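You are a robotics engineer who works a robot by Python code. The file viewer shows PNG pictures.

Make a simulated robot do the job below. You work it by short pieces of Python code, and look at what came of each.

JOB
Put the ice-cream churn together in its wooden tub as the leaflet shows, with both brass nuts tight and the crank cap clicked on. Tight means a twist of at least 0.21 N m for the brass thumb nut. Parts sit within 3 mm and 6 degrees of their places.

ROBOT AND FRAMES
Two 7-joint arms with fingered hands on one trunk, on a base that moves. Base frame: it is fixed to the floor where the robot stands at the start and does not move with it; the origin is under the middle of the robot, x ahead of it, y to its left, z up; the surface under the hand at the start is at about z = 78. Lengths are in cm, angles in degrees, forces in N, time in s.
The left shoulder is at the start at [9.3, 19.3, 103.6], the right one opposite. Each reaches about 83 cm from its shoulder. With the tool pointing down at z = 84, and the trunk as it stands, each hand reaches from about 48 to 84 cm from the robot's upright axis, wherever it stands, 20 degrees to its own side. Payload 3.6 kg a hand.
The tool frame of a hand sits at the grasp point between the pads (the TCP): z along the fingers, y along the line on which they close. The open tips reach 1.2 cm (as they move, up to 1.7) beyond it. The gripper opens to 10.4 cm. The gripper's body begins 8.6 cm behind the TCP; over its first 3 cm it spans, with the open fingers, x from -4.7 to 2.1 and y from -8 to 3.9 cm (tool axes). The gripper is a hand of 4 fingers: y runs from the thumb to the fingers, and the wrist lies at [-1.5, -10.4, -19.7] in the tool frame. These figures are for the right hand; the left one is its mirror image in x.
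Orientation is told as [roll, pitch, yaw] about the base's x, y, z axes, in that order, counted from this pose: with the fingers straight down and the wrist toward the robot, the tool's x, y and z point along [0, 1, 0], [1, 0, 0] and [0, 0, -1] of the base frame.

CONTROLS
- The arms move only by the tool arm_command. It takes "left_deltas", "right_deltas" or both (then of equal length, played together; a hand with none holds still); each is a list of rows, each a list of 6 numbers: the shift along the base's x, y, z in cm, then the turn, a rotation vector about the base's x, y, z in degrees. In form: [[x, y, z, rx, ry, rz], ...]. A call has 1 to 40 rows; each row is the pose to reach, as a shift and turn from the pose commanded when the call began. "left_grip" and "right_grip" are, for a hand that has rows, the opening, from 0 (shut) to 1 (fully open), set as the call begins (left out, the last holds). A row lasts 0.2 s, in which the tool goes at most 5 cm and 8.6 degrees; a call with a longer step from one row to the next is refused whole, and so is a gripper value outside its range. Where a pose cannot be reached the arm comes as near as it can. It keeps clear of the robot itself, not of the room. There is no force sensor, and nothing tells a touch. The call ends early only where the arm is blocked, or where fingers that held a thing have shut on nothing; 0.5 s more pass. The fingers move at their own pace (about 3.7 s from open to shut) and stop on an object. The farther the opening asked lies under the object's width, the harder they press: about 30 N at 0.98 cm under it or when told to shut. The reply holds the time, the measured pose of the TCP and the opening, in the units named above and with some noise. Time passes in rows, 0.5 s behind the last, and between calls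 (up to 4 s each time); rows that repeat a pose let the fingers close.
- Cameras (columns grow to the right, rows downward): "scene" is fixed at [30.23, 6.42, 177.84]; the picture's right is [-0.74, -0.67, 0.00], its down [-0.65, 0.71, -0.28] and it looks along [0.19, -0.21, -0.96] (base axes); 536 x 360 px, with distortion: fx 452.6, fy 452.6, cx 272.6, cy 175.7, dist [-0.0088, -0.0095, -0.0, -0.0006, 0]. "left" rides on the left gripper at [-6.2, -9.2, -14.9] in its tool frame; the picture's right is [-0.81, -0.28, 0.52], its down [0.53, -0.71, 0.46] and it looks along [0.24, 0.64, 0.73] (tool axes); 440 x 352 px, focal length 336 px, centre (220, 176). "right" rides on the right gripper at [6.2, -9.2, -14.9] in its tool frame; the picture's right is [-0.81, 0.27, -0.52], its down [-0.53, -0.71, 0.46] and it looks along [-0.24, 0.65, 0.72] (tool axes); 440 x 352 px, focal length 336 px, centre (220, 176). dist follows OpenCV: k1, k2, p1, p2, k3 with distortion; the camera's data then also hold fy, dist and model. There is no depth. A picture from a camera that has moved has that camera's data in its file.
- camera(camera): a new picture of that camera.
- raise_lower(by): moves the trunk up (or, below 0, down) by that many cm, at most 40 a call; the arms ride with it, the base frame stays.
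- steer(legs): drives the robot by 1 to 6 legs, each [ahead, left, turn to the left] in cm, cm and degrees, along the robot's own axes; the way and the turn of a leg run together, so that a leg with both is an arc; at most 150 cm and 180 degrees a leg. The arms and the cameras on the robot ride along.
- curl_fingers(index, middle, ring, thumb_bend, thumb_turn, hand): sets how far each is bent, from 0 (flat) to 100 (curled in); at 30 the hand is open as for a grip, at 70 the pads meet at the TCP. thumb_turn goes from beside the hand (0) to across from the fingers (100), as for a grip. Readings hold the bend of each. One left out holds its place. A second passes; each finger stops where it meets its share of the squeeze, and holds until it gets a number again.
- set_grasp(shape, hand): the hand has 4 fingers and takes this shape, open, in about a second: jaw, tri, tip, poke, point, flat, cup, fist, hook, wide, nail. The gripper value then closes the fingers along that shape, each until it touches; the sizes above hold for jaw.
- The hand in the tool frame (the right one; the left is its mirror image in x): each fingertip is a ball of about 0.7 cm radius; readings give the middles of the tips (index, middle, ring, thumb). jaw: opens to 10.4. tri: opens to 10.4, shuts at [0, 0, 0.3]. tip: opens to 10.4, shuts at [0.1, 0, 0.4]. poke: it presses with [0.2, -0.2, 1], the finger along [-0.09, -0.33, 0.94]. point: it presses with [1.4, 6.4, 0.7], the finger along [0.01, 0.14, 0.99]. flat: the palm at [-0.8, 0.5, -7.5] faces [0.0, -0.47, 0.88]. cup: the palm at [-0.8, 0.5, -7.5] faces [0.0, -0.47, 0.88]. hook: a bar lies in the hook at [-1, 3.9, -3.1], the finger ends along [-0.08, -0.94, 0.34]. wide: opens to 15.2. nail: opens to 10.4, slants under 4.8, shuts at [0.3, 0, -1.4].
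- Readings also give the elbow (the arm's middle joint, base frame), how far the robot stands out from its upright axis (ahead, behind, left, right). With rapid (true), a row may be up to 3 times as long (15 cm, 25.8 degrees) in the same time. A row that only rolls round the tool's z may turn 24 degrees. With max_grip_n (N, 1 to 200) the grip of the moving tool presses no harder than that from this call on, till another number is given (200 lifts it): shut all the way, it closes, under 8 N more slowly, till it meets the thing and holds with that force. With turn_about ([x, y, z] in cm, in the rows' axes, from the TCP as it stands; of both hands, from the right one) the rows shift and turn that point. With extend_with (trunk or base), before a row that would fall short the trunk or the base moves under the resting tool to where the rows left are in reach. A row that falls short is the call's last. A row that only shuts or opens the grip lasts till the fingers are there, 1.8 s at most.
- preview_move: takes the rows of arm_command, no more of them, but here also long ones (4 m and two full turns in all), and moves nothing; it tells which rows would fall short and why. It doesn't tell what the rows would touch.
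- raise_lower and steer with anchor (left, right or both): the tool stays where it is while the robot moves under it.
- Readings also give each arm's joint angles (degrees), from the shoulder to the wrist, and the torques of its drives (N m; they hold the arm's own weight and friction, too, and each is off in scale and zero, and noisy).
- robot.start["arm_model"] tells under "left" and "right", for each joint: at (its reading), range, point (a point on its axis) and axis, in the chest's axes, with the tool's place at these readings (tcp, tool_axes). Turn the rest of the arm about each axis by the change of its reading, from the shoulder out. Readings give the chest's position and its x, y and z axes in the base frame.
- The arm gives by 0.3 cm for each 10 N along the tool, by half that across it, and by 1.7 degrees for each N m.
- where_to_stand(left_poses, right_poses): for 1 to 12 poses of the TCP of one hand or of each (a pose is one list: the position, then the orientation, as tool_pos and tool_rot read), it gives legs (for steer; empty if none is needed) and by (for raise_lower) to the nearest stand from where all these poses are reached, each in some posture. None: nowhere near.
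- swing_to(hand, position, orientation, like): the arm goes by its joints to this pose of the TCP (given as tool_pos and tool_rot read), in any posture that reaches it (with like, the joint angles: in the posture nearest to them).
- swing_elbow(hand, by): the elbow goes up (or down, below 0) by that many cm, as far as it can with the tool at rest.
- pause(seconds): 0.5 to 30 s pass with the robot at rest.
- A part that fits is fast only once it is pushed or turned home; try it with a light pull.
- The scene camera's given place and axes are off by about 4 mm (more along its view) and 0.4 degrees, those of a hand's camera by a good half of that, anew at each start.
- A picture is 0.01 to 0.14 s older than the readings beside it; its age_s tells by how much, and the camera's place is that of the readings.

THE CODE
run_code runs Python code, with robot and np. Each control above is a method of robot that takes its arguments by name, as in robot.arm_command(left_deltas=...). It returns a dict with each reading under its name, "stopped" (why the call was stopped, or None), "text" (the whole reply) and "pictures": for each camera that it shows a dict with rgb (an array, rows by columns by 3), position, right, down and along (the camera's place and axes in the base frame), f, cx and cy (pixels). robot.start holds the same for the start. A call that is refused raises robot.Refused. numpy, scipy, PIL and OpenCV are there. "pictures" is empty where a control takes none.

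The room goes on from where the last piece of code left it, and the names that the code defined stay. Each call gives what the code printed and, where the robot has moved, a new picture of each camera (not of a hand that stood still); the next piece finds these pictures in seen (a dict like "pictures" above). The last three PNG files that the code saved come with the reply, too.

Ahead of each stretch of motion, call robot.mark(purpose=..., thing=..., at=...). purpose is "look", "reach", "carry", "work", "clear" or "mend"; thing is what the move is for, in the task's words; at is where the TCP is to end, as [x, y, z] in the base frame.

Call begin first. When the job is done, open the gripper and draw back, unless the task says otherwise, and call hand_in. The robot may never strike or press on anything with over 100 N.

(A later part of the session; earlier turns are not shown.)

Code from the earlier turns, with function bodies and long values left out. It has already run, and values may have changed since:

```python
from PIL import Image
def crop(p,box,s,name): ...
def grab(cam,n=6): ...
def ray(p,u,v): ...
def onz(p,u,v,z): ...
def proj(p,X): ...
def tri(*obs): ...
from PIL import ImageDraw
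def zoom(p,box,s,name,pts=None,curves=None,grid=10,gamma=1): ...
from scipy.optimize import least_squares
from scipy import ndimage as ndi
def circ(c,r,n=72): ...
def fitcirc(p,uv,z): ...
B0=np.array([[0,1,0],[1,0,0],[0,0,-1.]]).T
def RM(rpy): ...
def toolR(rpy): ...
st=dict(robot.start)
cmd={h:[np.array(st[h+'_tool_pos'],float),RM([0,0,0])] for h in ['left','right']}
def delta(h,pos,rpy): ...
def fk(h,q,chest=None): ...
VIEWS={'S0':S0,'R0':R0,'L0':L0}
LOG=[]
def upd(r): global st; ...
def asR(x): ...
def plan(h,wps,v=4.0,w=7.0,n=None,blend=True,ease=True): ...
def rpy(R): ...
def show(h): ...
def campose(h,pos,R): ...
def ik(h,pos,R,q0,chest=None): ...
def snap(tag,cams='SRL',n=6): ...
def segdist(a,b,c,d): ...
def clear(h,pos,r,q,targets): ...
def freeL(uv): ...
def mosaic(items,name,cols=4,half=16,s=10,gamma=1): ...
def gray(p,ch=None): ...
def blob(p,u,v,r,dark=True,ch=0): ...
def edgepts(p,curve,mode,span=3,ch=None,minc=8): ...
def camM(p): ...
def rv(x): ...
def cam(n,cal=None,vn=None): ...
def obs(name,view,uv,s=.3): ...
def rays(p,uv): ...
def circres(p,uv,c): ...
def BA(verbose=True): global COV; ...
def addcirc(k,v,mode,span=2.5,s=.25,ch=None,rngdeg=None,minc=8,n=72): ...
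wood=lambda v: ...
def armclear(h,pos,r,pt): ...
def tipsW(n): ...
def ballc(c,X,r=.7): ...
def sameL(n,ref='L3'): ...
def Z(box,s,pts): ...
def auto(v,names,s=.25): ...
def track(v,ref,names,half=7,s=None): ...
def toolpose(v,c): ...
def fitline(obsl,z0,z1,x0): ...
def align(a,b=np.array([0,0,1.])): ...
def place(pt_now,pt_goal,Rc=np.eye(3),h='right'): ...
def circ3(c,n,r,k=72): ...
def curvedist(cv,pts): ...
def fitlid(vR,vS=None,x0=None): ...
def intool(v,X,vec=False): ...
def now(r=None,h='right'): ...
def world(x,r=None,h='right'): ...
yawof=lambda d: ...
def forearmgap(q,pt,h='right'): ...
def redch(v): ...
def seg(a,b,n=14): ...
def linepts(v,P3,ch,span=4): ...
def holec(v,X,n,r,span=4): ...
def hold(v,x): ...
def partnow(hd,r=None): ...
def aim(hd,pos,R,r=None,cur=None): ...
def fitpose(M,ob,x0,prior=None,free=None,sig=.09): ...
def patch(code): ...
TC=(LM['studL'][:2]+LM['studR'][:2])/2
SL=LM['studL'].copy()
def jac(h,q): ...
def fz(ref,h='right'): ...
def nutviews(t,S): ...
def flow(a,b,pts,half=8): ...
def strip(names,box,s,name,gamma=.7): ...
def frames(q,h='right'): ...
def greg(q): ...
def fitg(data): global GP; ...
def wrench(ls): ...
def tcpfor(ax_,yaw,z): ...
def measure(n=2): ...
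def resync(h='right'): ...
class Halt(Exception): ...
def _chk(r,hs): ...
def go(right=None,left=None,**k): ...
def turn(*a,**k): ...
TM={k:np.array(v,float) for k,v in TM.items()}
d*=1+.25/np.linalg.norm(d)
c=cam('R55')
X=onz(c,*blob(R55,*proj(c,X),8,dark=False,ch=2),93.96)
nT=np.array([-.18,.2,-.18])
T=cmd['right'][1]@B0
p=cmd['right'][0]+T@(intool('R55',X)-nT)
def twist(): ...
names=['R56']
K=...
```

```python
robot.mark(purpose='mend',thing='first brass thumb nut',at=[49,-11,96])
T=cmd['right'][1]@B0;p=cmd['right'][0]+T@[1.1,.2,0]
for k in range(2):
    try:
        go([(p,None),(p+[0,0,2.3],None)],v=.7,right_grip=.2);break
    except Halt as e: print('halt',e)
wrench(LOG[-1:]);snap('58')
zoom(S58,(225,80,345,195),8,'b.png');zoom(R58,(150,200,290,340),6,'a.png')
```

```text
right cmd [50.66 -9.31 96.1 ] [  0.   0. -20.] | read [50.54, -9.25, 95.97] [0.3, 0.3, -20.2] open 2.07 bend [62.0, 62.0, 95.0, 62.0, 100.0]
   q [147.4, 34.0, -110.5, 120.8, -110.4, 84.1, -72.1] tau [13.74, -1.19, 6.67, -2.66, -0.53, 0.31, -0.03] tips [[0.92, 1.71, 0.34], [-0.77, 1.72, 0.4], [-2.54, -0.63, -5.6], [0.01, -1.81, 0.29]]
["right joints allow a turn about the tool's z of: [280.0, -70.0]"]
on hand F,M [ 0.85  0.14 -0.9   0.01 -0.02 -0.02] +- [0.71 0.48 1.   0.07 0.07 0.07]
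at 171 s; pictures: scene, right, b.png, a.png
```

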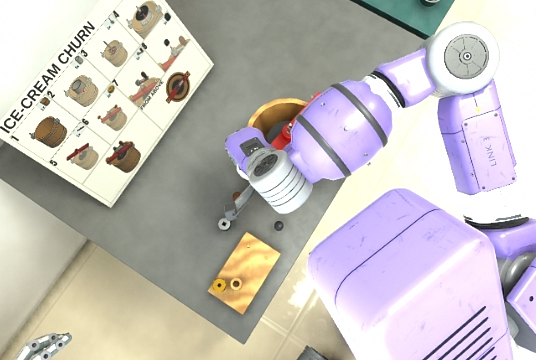

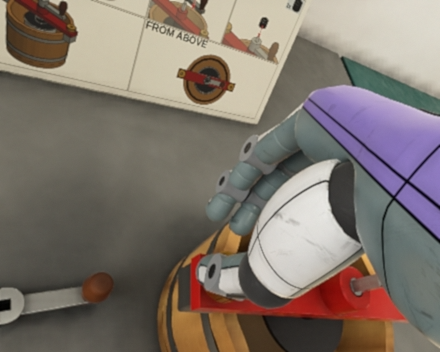

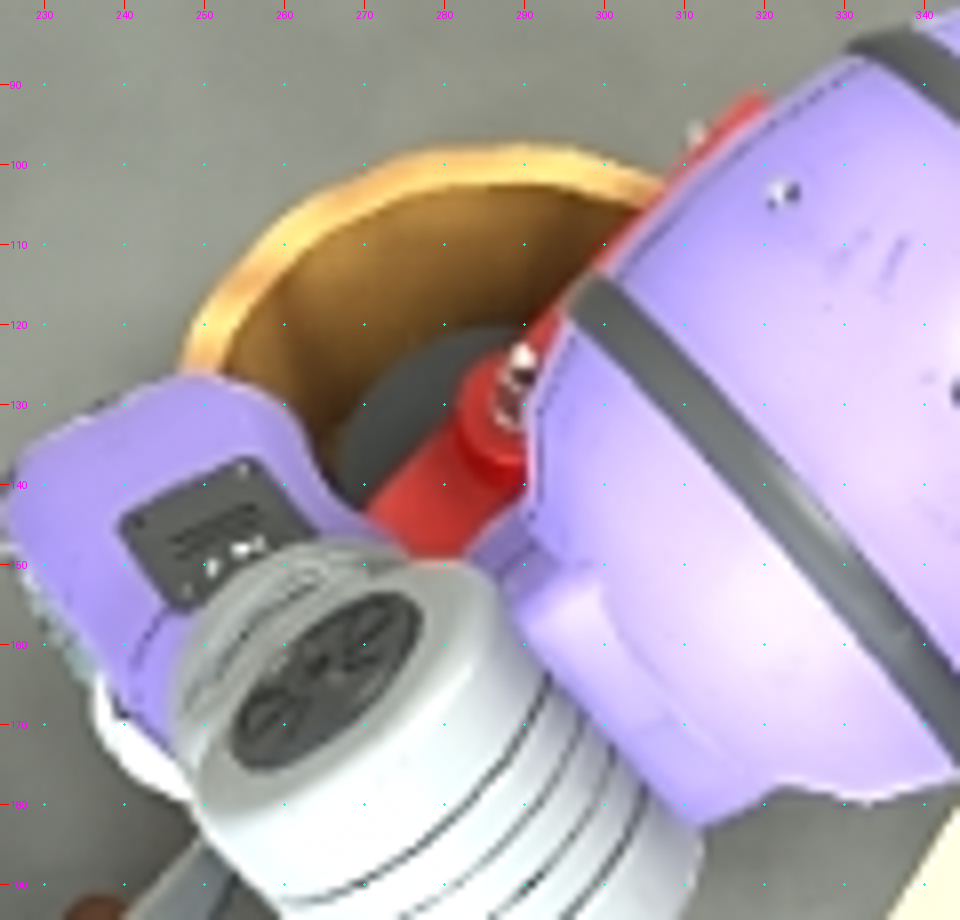

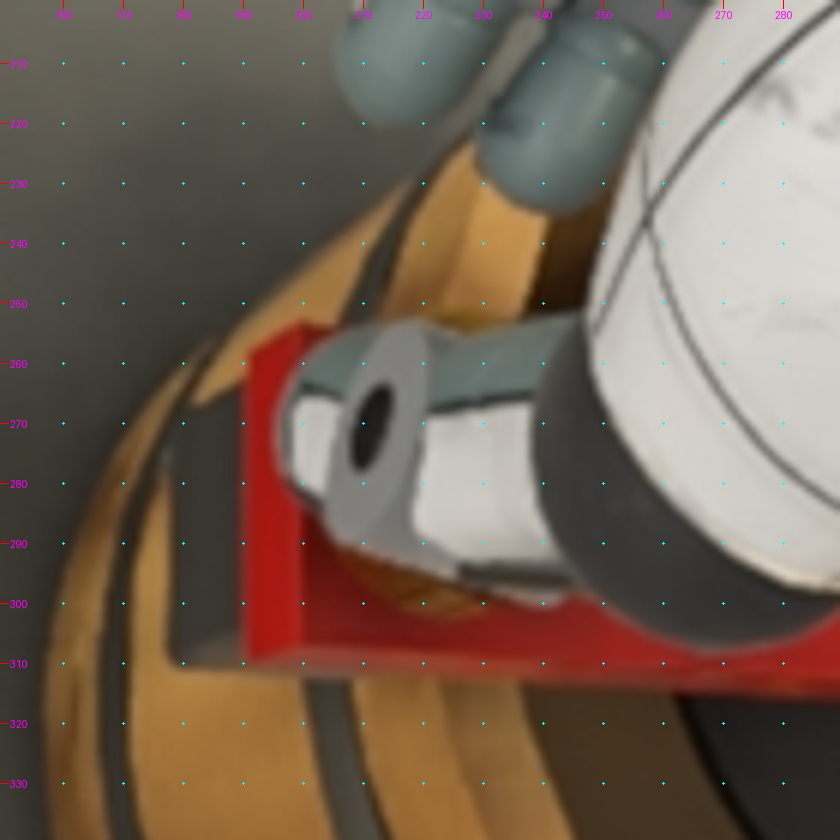

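```python
ob=[('R58','cLF',(199.5,253),.7),('R58','cLN',(199.8,307),.7),('S58','cRF',(318.7,91),.5),('S58','pin',(289.8,123.8),.6)]
xt=fitpose(TM,ob,np.array([50,-21,92.65,0,0,0]),prior=[9,9,.03,.1,.1,30],free='R58');X=xt[:3]+RM(xt[3:])@TM['sL'];print(X,'moved',np.linalg.norm(xt[:2]-TC))
nT=np.array([0,.2,-.1])
robot.mark(purpose='reach',thing='first brass thumb nut',at=[round(X[0],1),round(X[1],1),93.9])
go([(tcpfor(X[:2],10,95.6),[0,0,10])],v=.7,w=7,right_grip=.38)
def findstud(t,X,z=93.96):
    snap(t,'R');c=cam('R'+t);uv=blob(VIEWS['R'+t],*proj(c,np.r_[X[:2],z]),8.5,dark=False,ch=2);X=onz(c,*uv,z);print(np.round(uv,1),X,intool('R'+t,X));return X
X=findstud('59',X)
T=cmd['right'][1]@B0;p=cmd['right'][0]+T@(intool('R59',X)-nT)
go([(p,None)],v=.9);wrench(LOG[-1:]);X=findstud('60',X)
strip(['R59','R60'],(160,170,290,310),5,'a.png',.8)
```

```text
pose [ 49.69 -20.93  92.65   0.02   0.01   1.33   0.02   0.08  -0.04] +- [0.06 0.07 0.03 0.1  0.1  0.34] res [-0.3 -0.1 -0.2 -0.   0.3 -1.1  0.7  0.4  0.2  0.9 -0.4 -0.   0.   0.   0.2  0.1  0. ]
[ 49.45 -10.92  93.96] moved 3.1076883981793038
right cmd [ 49.26 -10.95  95.6 ] [ 0.  0. 10.] | read [49.18, -10.84, 95.61] [0.0, 0.2, 9.8] open 4.03 bend [55.0, 55.0, 95.0, 55.0, 100.0]
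   q [148.0, 48.1, -111.9, 127.4, -113.8, 65.7, -103.5] tau [12.16, -1.65, 6.62, -1.85, -0.51, -0.11, 0.02] tips [[0.9, 2.66, 0.38], [-0.77, 2.75, 0.38], [-2.54, -0.63, -5.6], [0.0, -2.88, 0.28]]
["right joints allow a turn about the tool's z of: [310.0, -40.0]"]
[209.3 244.8] [ 49.61 -10.83  93.96] [0.02 0.47 1.74]
right cmd [ 49.52 -10.88  93.76] [ 0.  0. 10.] | read [49.5, -10.91, 93.92] [0.0, 0.2, 9.8] open 4.03 bend [55.0, 55.0, 95.0, 55.0, 100.0]
   q [145.4, 47.8, -112.9, 127.0, -117.2, 64.7, -102.2] tau [11.88, -1.89, 6.88, -1.8, -0.66, 0.06, 0.09] tips [[0.9, 2.66, 0.38], [-0.77, 2.75, 0.38], [-2.54, -0.63, -5.6], [0.0, -2.88, 0.28]]
["right joints allow a turn about the tool's z of: [310.0, -40.0]"]
on hand F,M [-0.56  0.21  0.08  0.02  0.02  0.11] +- [0.78 0.54 1.11 0.07 0.07 0.07]
[222.9 238.5] [ 49.6  -10.82  93.96] [ 0.13  0.15 -0.11]
at 174 s; pictures: scene, right, a.png
```

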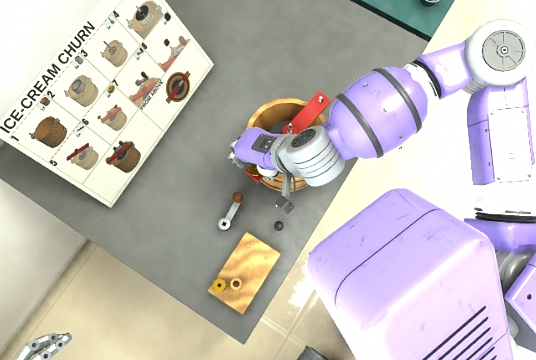

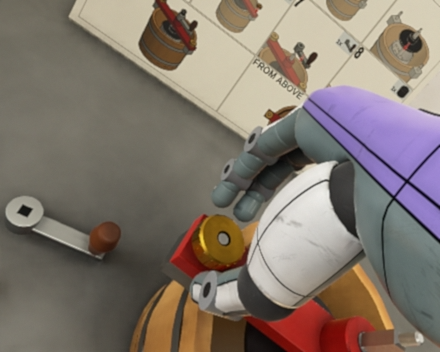

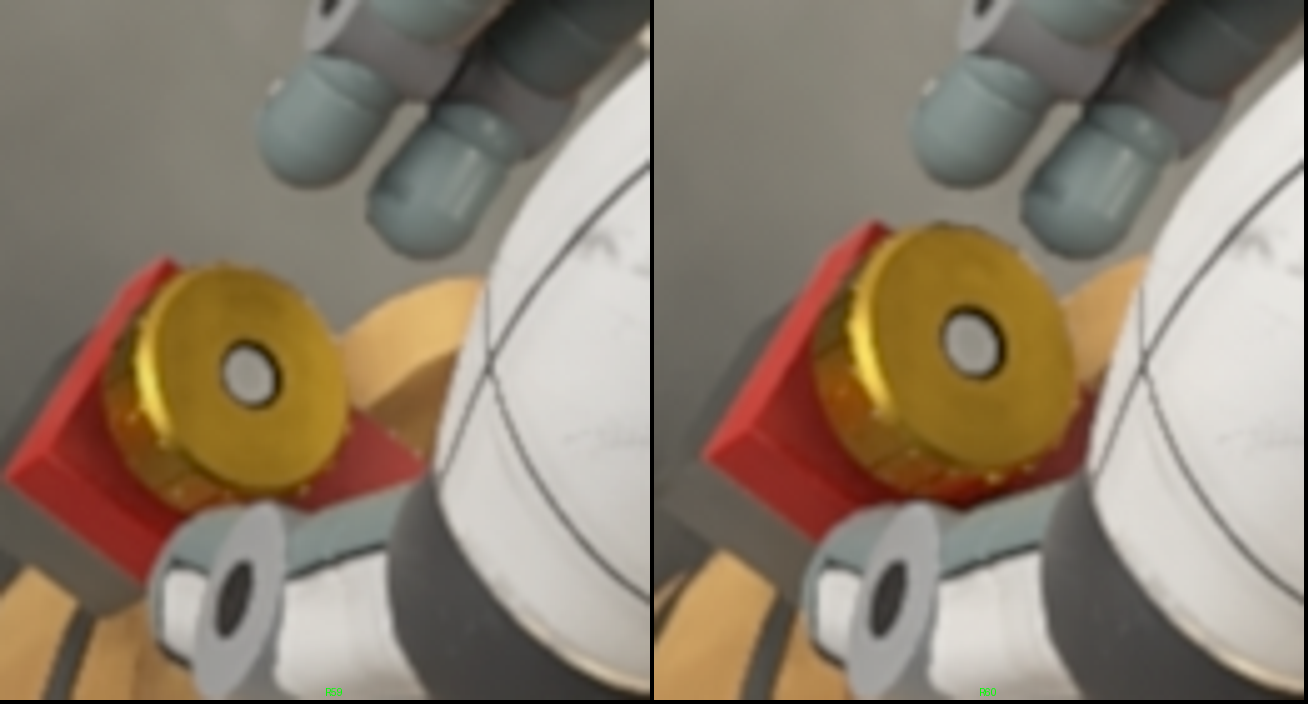

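```python
def depth(n,uv=(229,239)):
    v=VIEWS[n];a=v['rgb'].astype(float);u,w=blob(v,*uv,8.5,dark=False,ch=2);u,w=blob(v,u,w,8.5,dark=False,ch=2)
    c=cam(n);X=onz(c,u,w,93.96);cv=proj(c,circ(X,.41,48));d=np.zeros(2);ch=a[...,0]-a[...,2]
    for it in range(3):
        e=edgepts(v,cv+d,'up',2.5,ch=ch,minc=5);s=least_squares(lambda y:curvedist((cv-cv.mean(0))*y[2]+cv.mean(0)+y[:2],e),np.r_[d,1],loss='soft_l1',f_scale=.3);d=s.x[:2]
    up=proj(c,X+[0,0,1])-proj(c,X);return round(float(d@up/(up@up)),3),round(float(np.cross(np.r_[d,0],np.r_[up,0])[2]/(up@up)),3)
for n,uv in [('R%d'%i,(230,239)) for i in(41,42,43,44,45,46,47,48,49,50,53,56)]+[('R54',(208,179)),('R55',(204,252)),('R59',(209,245)),('R60',(223,238))]: print(n,depth(n,uv))
```

```text
R41 (0.174, -0.021)
R42 (0.189, -0.006)
R43 (0.158, 0.007)
R44 (0.153, -0.014)
R45 (0.11, -0.012)
R46 (0.087, 0.004)
R47 (0.088, 0.005)
R48 (0.053, -0.004)
R49 (0.029, 0.051)
R50 (0.051, -0.006)
R53 (0.064, -0.004)
R56 (0.05, -0.001)
R54 (0.05, -0.001)
R55 (0.054, 0.003)
R59 (0.061, 0.003)
R60 (0.059, 0.003)
at 174 s; pictures: none, as the robot has not moved
```

```python
def nutpatch(n,uv=(229,239),N=120,z=93.96):
    v=VIEWS[n];u,w=blob(v,*uv,8.5,dark=False,ch=2);u,w=blob(v,u,w,8.5,dark=False,ch=2);c=cam(n);X=onz(c,u,w,z)+[0,0,.05]
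    g_=np.linspace(-1.5,1.5,N);xx,yy=np.meshgrid(g_,g_);Pw=X+np.c_[-yy.ravel(),-xx.ravel(),0*xx.ravel()];q=proj(c,Pw)
    a=v.get('f32',v['rgb']).astype(float);im=np.stack([ndi.map_coordinates(a[...,k],[q[:,1],q[:,0]],order=3).reshape(N,N) for k in range(3)],2)
    rr=np.hypot(xx,yy);m=(rr>.62)&(rr<1.18)&ndi.binary_erosion(im[...,2]<.5*im[...,0],iterations=6,border_value=1)
    L=np.log(np.maximum(im[...,0]+im[...,1],1));lp=ndi.gaussian_filter(L*m,9)/np.maximum(ndi.gaussian_filter(m*1.,9),1e-3);return (L-lp)*m,m
def patches(l,name):
    ims=[]
    for n,uv in l:
        d,m=nutpatch(n,uv);im=Image.fromarray(np.clip(128+d*3500,0,255).astype(np.uint8)).resize((300,300),Image.BICUBIC).convert('RGB');ImageDraw.Draw(im).text((140,145),n,fill=(255,0,0));ims.append(im)
    M=Image.new('RGB',(1216,304*((len(ims)+3)//4)))
    for i,im in enumerate(ims): M.paste(im,(304*(i%4),304*(i//4)))
    M.save(name)
snap('60','R',n=30)
patches([('R42',(228,238)),('R46',(229,239)),('R47',(229,238)),('R48',(231,240)),('R49',(233,239)),('R50',(235,239)),('R53',(229,238)),('R54',(208,179)),('R55',(204,252)),('R56',(230,239)),('R59',(209,245)),('R60',(223,238))],'a.png')
```

```text
at 174 s; pictures: a.png
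```

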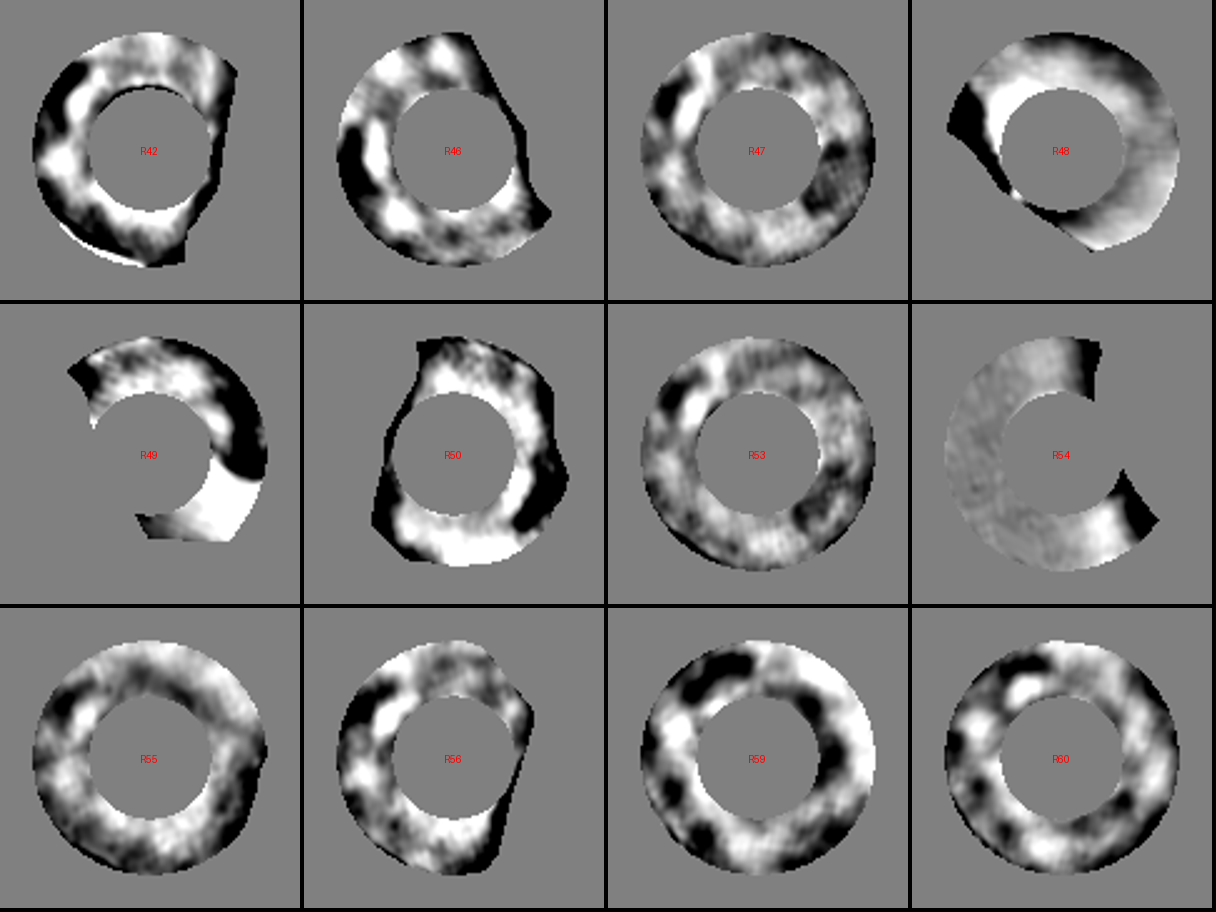

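```python
robot.mark(purpose='work',thing='first brass thumb nut',at=cmd['right'][0].round(1).tolist())
def fing(n):
    v=VIEWS[n];t=v['tips'];J=np.array([[-14.7,4.5],[-8.6,-15]])
    th=blob(v,*(np.array([211.3,273.5])+J@(t[3,:2]-[0,-1.95])*1.05),8.5,ch=1);ix=blob(v,*(np.array([218.3,186])+J@(t[0,:2]-[.9,1.33])*.85),6.5,ch=1)
    return np.r_[th,ix].round(2)
go([(None,None)],right_grip=.18,max_grip_n=15);wrench(LOG[-1:]);X=findstud('61',X);print(fing('R61'),twist())
if abs(twist())<.3:
    turn(-20,nT,step=5);measure(1);X=findstud('62',X);print(fing('R62'),twist())
    strip(['R60','R61','R62'],(185,165,275,300),5,'a.png',.8)
for n in('R30','R36','R37','R40','R43','R44','R45','R46','R48','R49','R50','R56','R58'): print(n,fing(n),VIEWS[n]['tips'][[3,0],:2].ravel())
```

```text
right cmd [ 49.52 -10.88  93.76] [ 0.  0. 10.] | read [49.24, -11.1, 93.8] [0.0, 0.2, 9.8] open 2.29 bend [63.0, 66.0, 100.0, 62.0, 100.0]
   q [145.4, 47.9, -112.9, 127.2, -117.2, 64.8, -102.1] tau [12.88, -1.41, 7.32, -2.77, -0.9, -0.32, 0.01] tips [[0.84, 1.7, 0.27], [-0.83, 1.41, 0.19], [-2.45, -0.63, -6.31], [-0.04, -1.89, 0.21]]
["right joints allow a turn about the tool's z of: [310.0, -40.0]"]
on hand F,M [-2.05 -0.67 -0.65 -0.01 -0.02 -0.06] +- [0.78 0.54 1.11 0.07 0.07 0.07]
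[223.4 236.3] [ 49.52 -10.89  93.96] [ 0.18  0.22 -0.21]
[212.33 273.82 221.75 179.92] 0.05
right cmd [ 49.52 -10.81  93.76] [  0.   0. -10.] | read [49.36, -10.82, 94.01] [0.2, 0.4, -9.9] open 2.25 bend [64.0, 64.0, 100.0, 62.0, 100.0]
   q [145.2, 41.0, -112.2, 126.4, -116.9, 77.9, -80.2] tau [13.16, -1.6, 6.78, -3.02, -1.32, 0.39, 0.19] tips [[1.01, 1.56, 0.29], [-0.88, 1.54, 0.26], [-2.57, -0.39, -6.59], [-0.22, -1.99, 0.3]]
["right joints allow a turn about the tool's z of: [290.0, -60.0]"]
on hand F,M [-3.56  0.36  0.14  0.03  0.01  0.14] +- [0.57 0.41 0.76 0.07 0.07 0.05]
[226.2 239. ] [ 49.64 -10.94  93.96] [-0.1   0.28 -0.04]
[214.38 275.76 221.58 181.18] 0.1
R30 [211.35 272.18 217.54 185.35] [-0.01 -1.97  0.94  1.29]
R36 [210.6  270.81 218.5  183.65] [ 0.09 -1.84  0.87  1.34]
R37 [211.97 268.29 217.53 183.79] [-0.07 -1.72  0.87  1.34]
R40 [211.37 268.22 217.93 182.43] [ 0.05 -1.69  0.92  1.5 ]
R43 [214.52 271.19 220.15 181.36] [-0.13 -1.77  0.92  1.6 ]
R44 [213.13 269.68 218.3  180.73] [-0.13 -1.77  0.92  1.6 ]
R45 [212.1  269.71 222.8  183.01] [-0.04 -1.87  0.8   1.53]
R46 [212.83 270.43 221.89 182.1 ] [-0.06 -1.77  0.8   1.53]
R48 [213.15 269.85 214.78 180.69] [-0.08 -1.85  0.9   1.4 ]
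R49 [212.79 265.41 218.53 184.03] [ 0.08 -1.52  0.99  1.24]
R50 [221.05 270.04 213.32 184.52] [-0.61 -1.66  1.05  1.05]
R56 [205.58 270.98 220.51 182.04] [ 0.43 -1.89  0.89  1.44]
R58 [211.33 270.64 221.39 180.49] [ 0.01 -1.81  0.92  1.71]
at 177 s; pictures: scene, right, a.png
```

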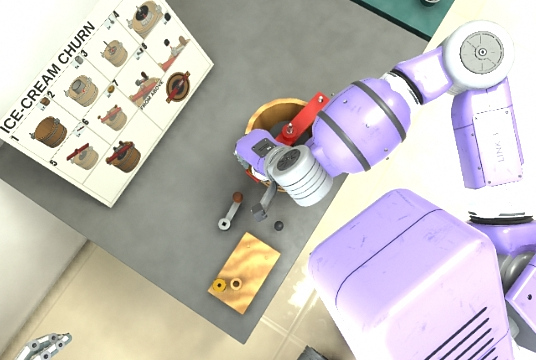

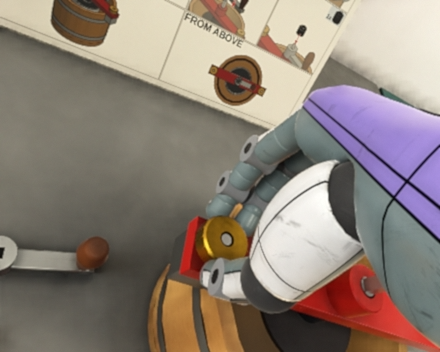

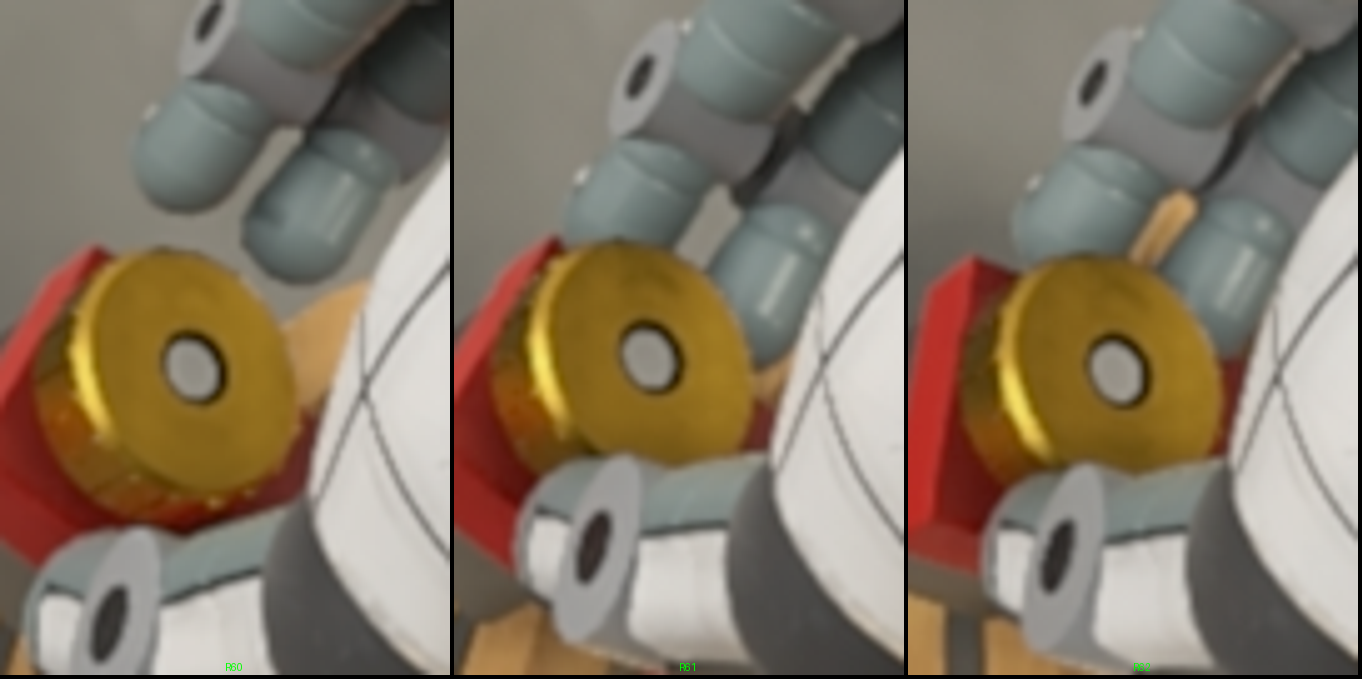

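```python
K=63;names=['R62']
for i in range(3):
    _=turn(-25,nT,step=8);w=measure(1);t_=str(K);K+=1;X=findstud(t_,X);names.append('R'+t_);print(fing('R'+t_),'twist',twist(),'depth',depth('R'+t_,proj(cam('R'+t_),X)))
    if w[5]>.3 or abs(twist())>.5 or np.hypot(*w[:2])>6: break
strip(names,(185,165,275,300),3,'a.png',.8)
```

```text
right cmd [ 49.56 -10.73  93.76] [  0.   0. -35.] | read [49.44, -10.81, 93.72] [0.1, 0.2, -34.8] open 2.19 bend [64.0, 64.0, 100.0, 61.0, 100.0]
   q [144.2, 31.7, -111.1, 120.6, -109.4, 92.3, -57.4] tau [13.91, -0.21, 7.15, -3.73, -1.56, 0.47, 0.33] tips [[0.9, 1.48, 0.26], [-0.95, 1.58, 0.25], [-2.57, -0.39, -6.59], [0.06, -1.99, 0.21]]
["right joints allow a turn about the tool's z of: [270.0, -80.0]"]
on hand F,M [-4.88 -0.07 -0.29  0.02  0.    0.16] +- [0.51 0.42 0.71 0.07 0.07 0.05]
[228.3 240. ] [ 49.51 -11.04  93.96] [-0.14  0.14 -0.27]
[209.6  273.24 221.77 182.22] twist -0.08 depth (0.056, 0.002)
right cmd [ 49.62 -10.67  93.76] [  0.   0. -60.] | read [49.72, -10.49, 93.78] [0.5, -0.1, -60.3] open 2.08 bend [65.0, 62.0, 100.0, 61.0, 100.0]
   q [143.4, 23.6, -111.2, 110.6, -97.9, 101.5, -37.5] tau [13.68, 1.38, 4.66, -1.32, 0.4, 1.25, 0.0] tips [[0.94, 1.5, 0.34], [-0.85, 1.81, 0.38], [-2.57, -0.39, -6.59], [-0.05, -1.93, 0.31]]
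["right joints allow a turn about the tool's z of: [240.0, -110.0]"]
on hand F,M [ 2.17  1.94  1.6  -0.03 -0.01  0.13] +- [0.45 0.45 0.66 0.07 0.07 0.06]
[230.1 240.3] [ 49.36 -11.08  93.96] [-0.3   0.27 -0.14]
[209.45 271.09 216.62 179.83] twist -0.14 depth (0.045, -0.005)
right cmd [ 49.7  -10.65  93.76] [  0.   0. -85.] | read [49.65, -10.65, 93.76] [0.5, 0.2, -85.1] open 2.1 bend [65.0, 61.0, 100.0, 62.0, 100.0]
   q [146.2, 16.4, -117.0, 98.7, -82.1, 102.9, -21.2] tau [12.77, 0.8, 5.01, -1.94, 0.7, 0.68, 0.03] tips [[0.92, 1.36, 0.25], [-0.9, 1.8, 0.37], [-2.57, -0.39, -6.59], [0.01, -1.78, 0.28]]
["right joints allow a turn about the tool's z of: [210.0, -130.0]"]
on hand F,M [ 3.7  -0.03  3.12 -0.04 -0.02  0.2 ] +- [0.41 0.46 0.63 0.07 0.07 0.05]
[233.1 241. ] [ 49.21 -11.02  93.96] [-0.47  0.31 -0.18]
[211.49 270.87 213.58 181.68] twist -0.11 depth (0.052, -0.007)
at 182 s; pictures: scene, right, a.png
```

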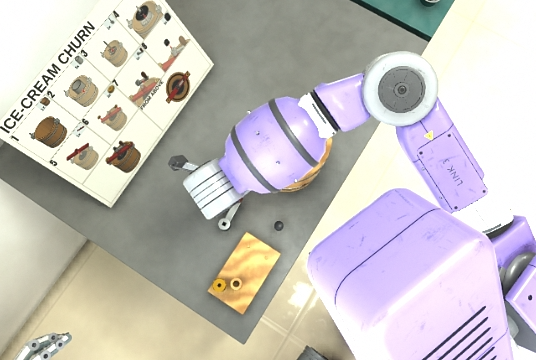

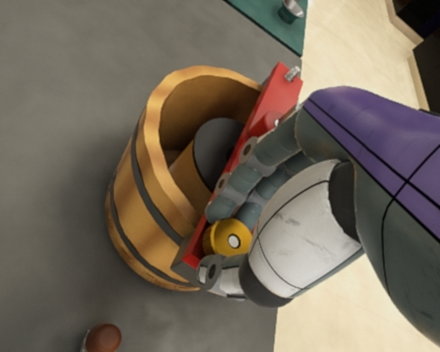

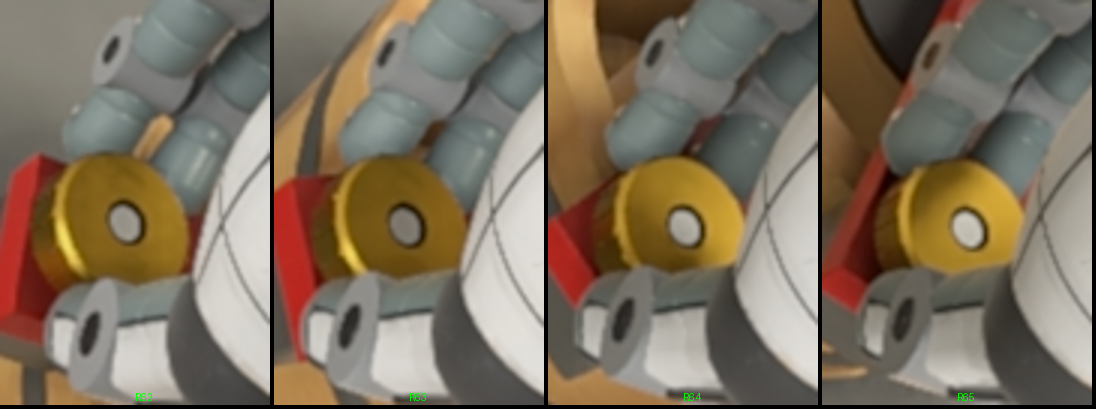

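```python
def unroll(n,uv,hand=False):
    v=VIEWS[n];u,w=blob(v,*uv,8.5,dark=False,ch=2);c=cam(n);X=onz(c,u,w,93.96)+[0,0,.05];yw=rpy(c['tool'][1]@B0.T)[2]
    an=np.radians(np.arange(-30,230,.25)+(yw if hand else 0));zz=np.arange(0,1.3,.02);Pw=np.stack([X[0]+1.4*np.cos(an)[None]+0*zz[:,None],X[1]+1.4*np.sin(an)[None]+0*zz[:,None],X[2]-zz[:,None]+0*an[None]],2).reshape(-1,3)
    q=proj(c,Pw);a=v['rgb'].astype(float);L=np.log(5+ndi.map_coordinates(a[...,0]+a[...,1],[q[:,1],q[:,0]],order=3)).reshape(len(zz),-1)
    d=c['position']-X;vis=np.cos(an-np.arctan2(d[1],d[0]))>.2
    L=L-ndi.gaussian_filter1d(L,16,axis=1);im=Image.fromarray(np.clip(128+L*vis*1200,0,255).astype(np.uint8)).convert('RGB');dr=ImageDraw.Draw(im);dr.text((2,2),n,fill=(255,0,0))
    for k in range(0,1040,40): dr.line([(k,0),(k,4)],fill=(255,0,0))
    return im
l=[('R47',(229,238)),('R53',(229,238)),('R55',(204,252)),('R59',(209,245)),('R60',(223,238)),('R61',(223,236)),('R62',(226,239)),('R63',(228,240)),('R64',(230,240)),('R65',(233,241))]
M=Image.new('RGB',(1040,70*len(l)))
for i,(n,uv) in enumerate(l): M.paste(unroll(n,uv),(0,70*i))
M.save('a.png')
zoom(R65,(255,50,320,100),12,'b.png',grid=5)
strip(['R60','R64','R65'],(190,210,240,275),9,'c.png',.6)
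```

```text
at 182 s; pictures: a.png, b.png, c.png
```

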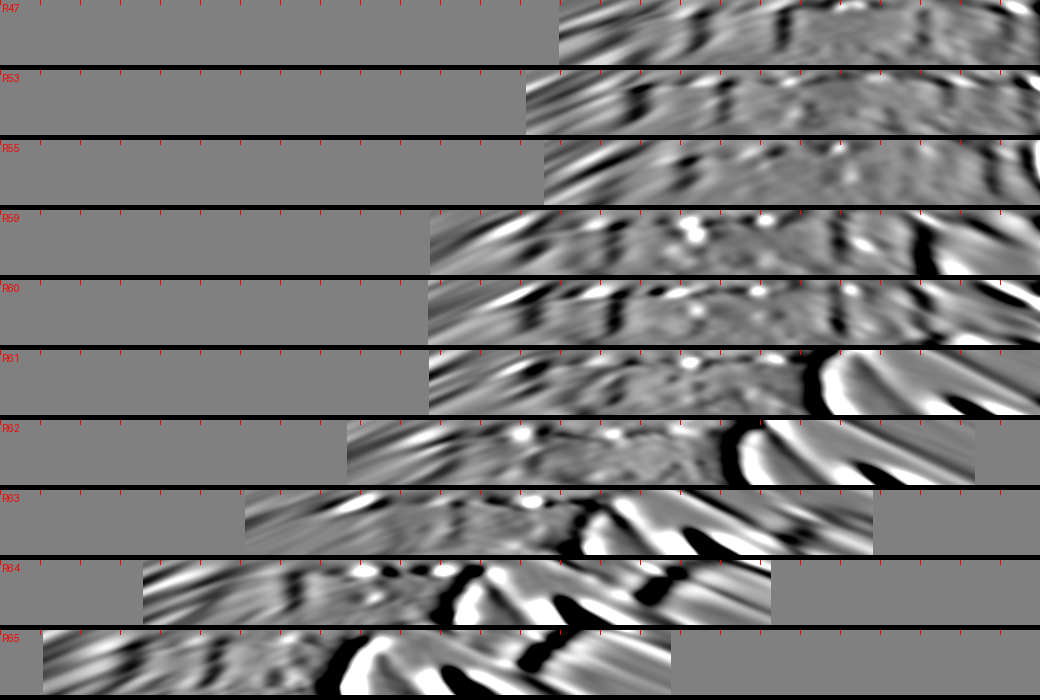

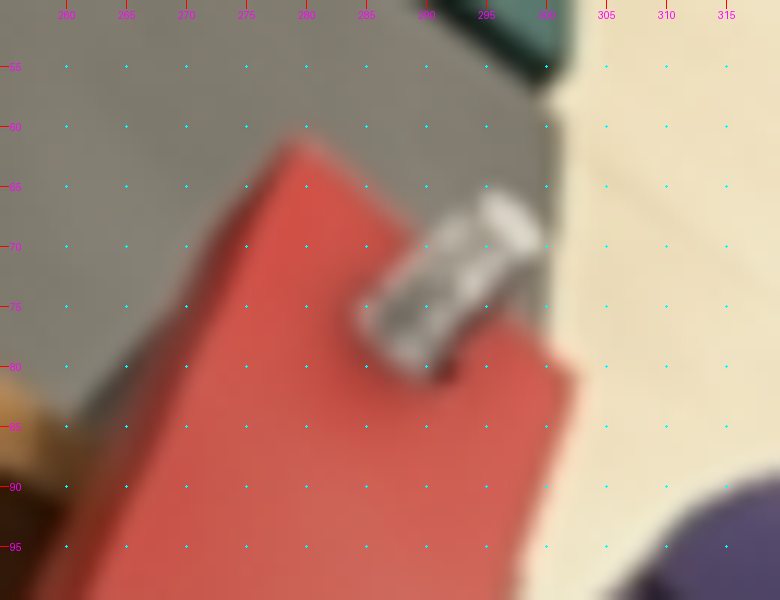

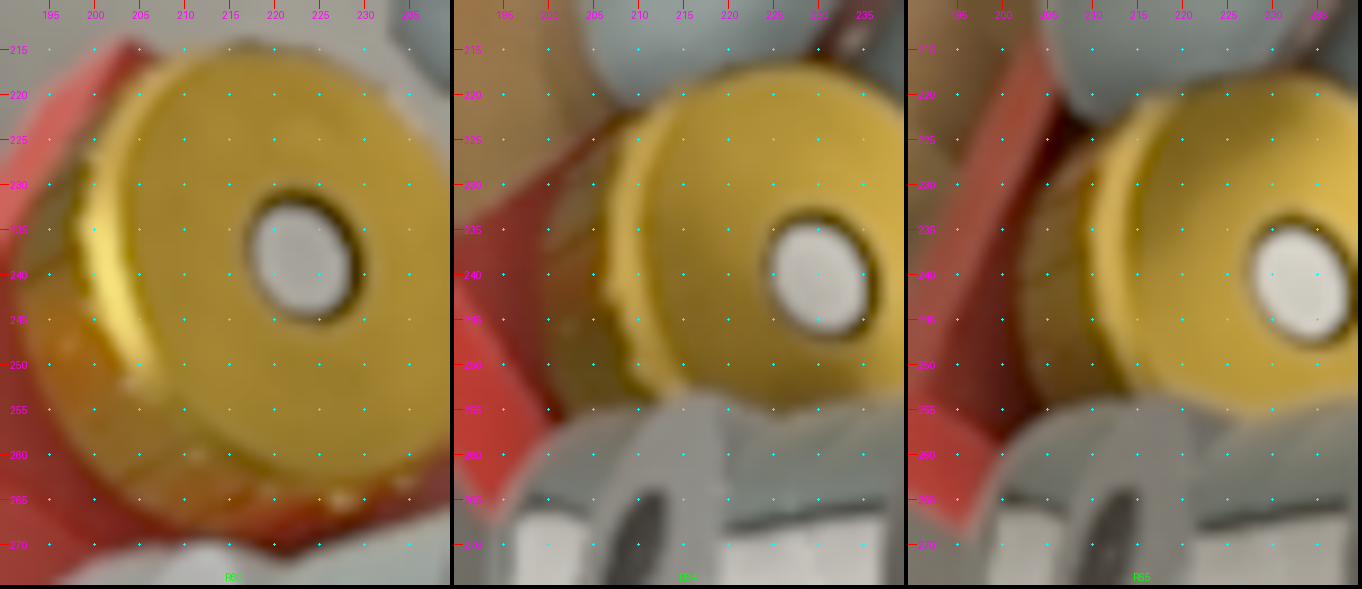

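```python
import inspect
snap('66')
zoom(R66,(130,150,330,340),5,'a.png',grid=0,gamma=.8)
Image.fromarray(S66['rgb'].astype(np.uint8)).resize((1072,720),Image.LANCZOS).save('b.png')
Image.fromarray(L66['rgb'].astype(np.uint8)).resize((880,704),Image.LANCZOS).save('c.png')
```

```text
at 182 s; pictures: a.png, b.png, c.png
```

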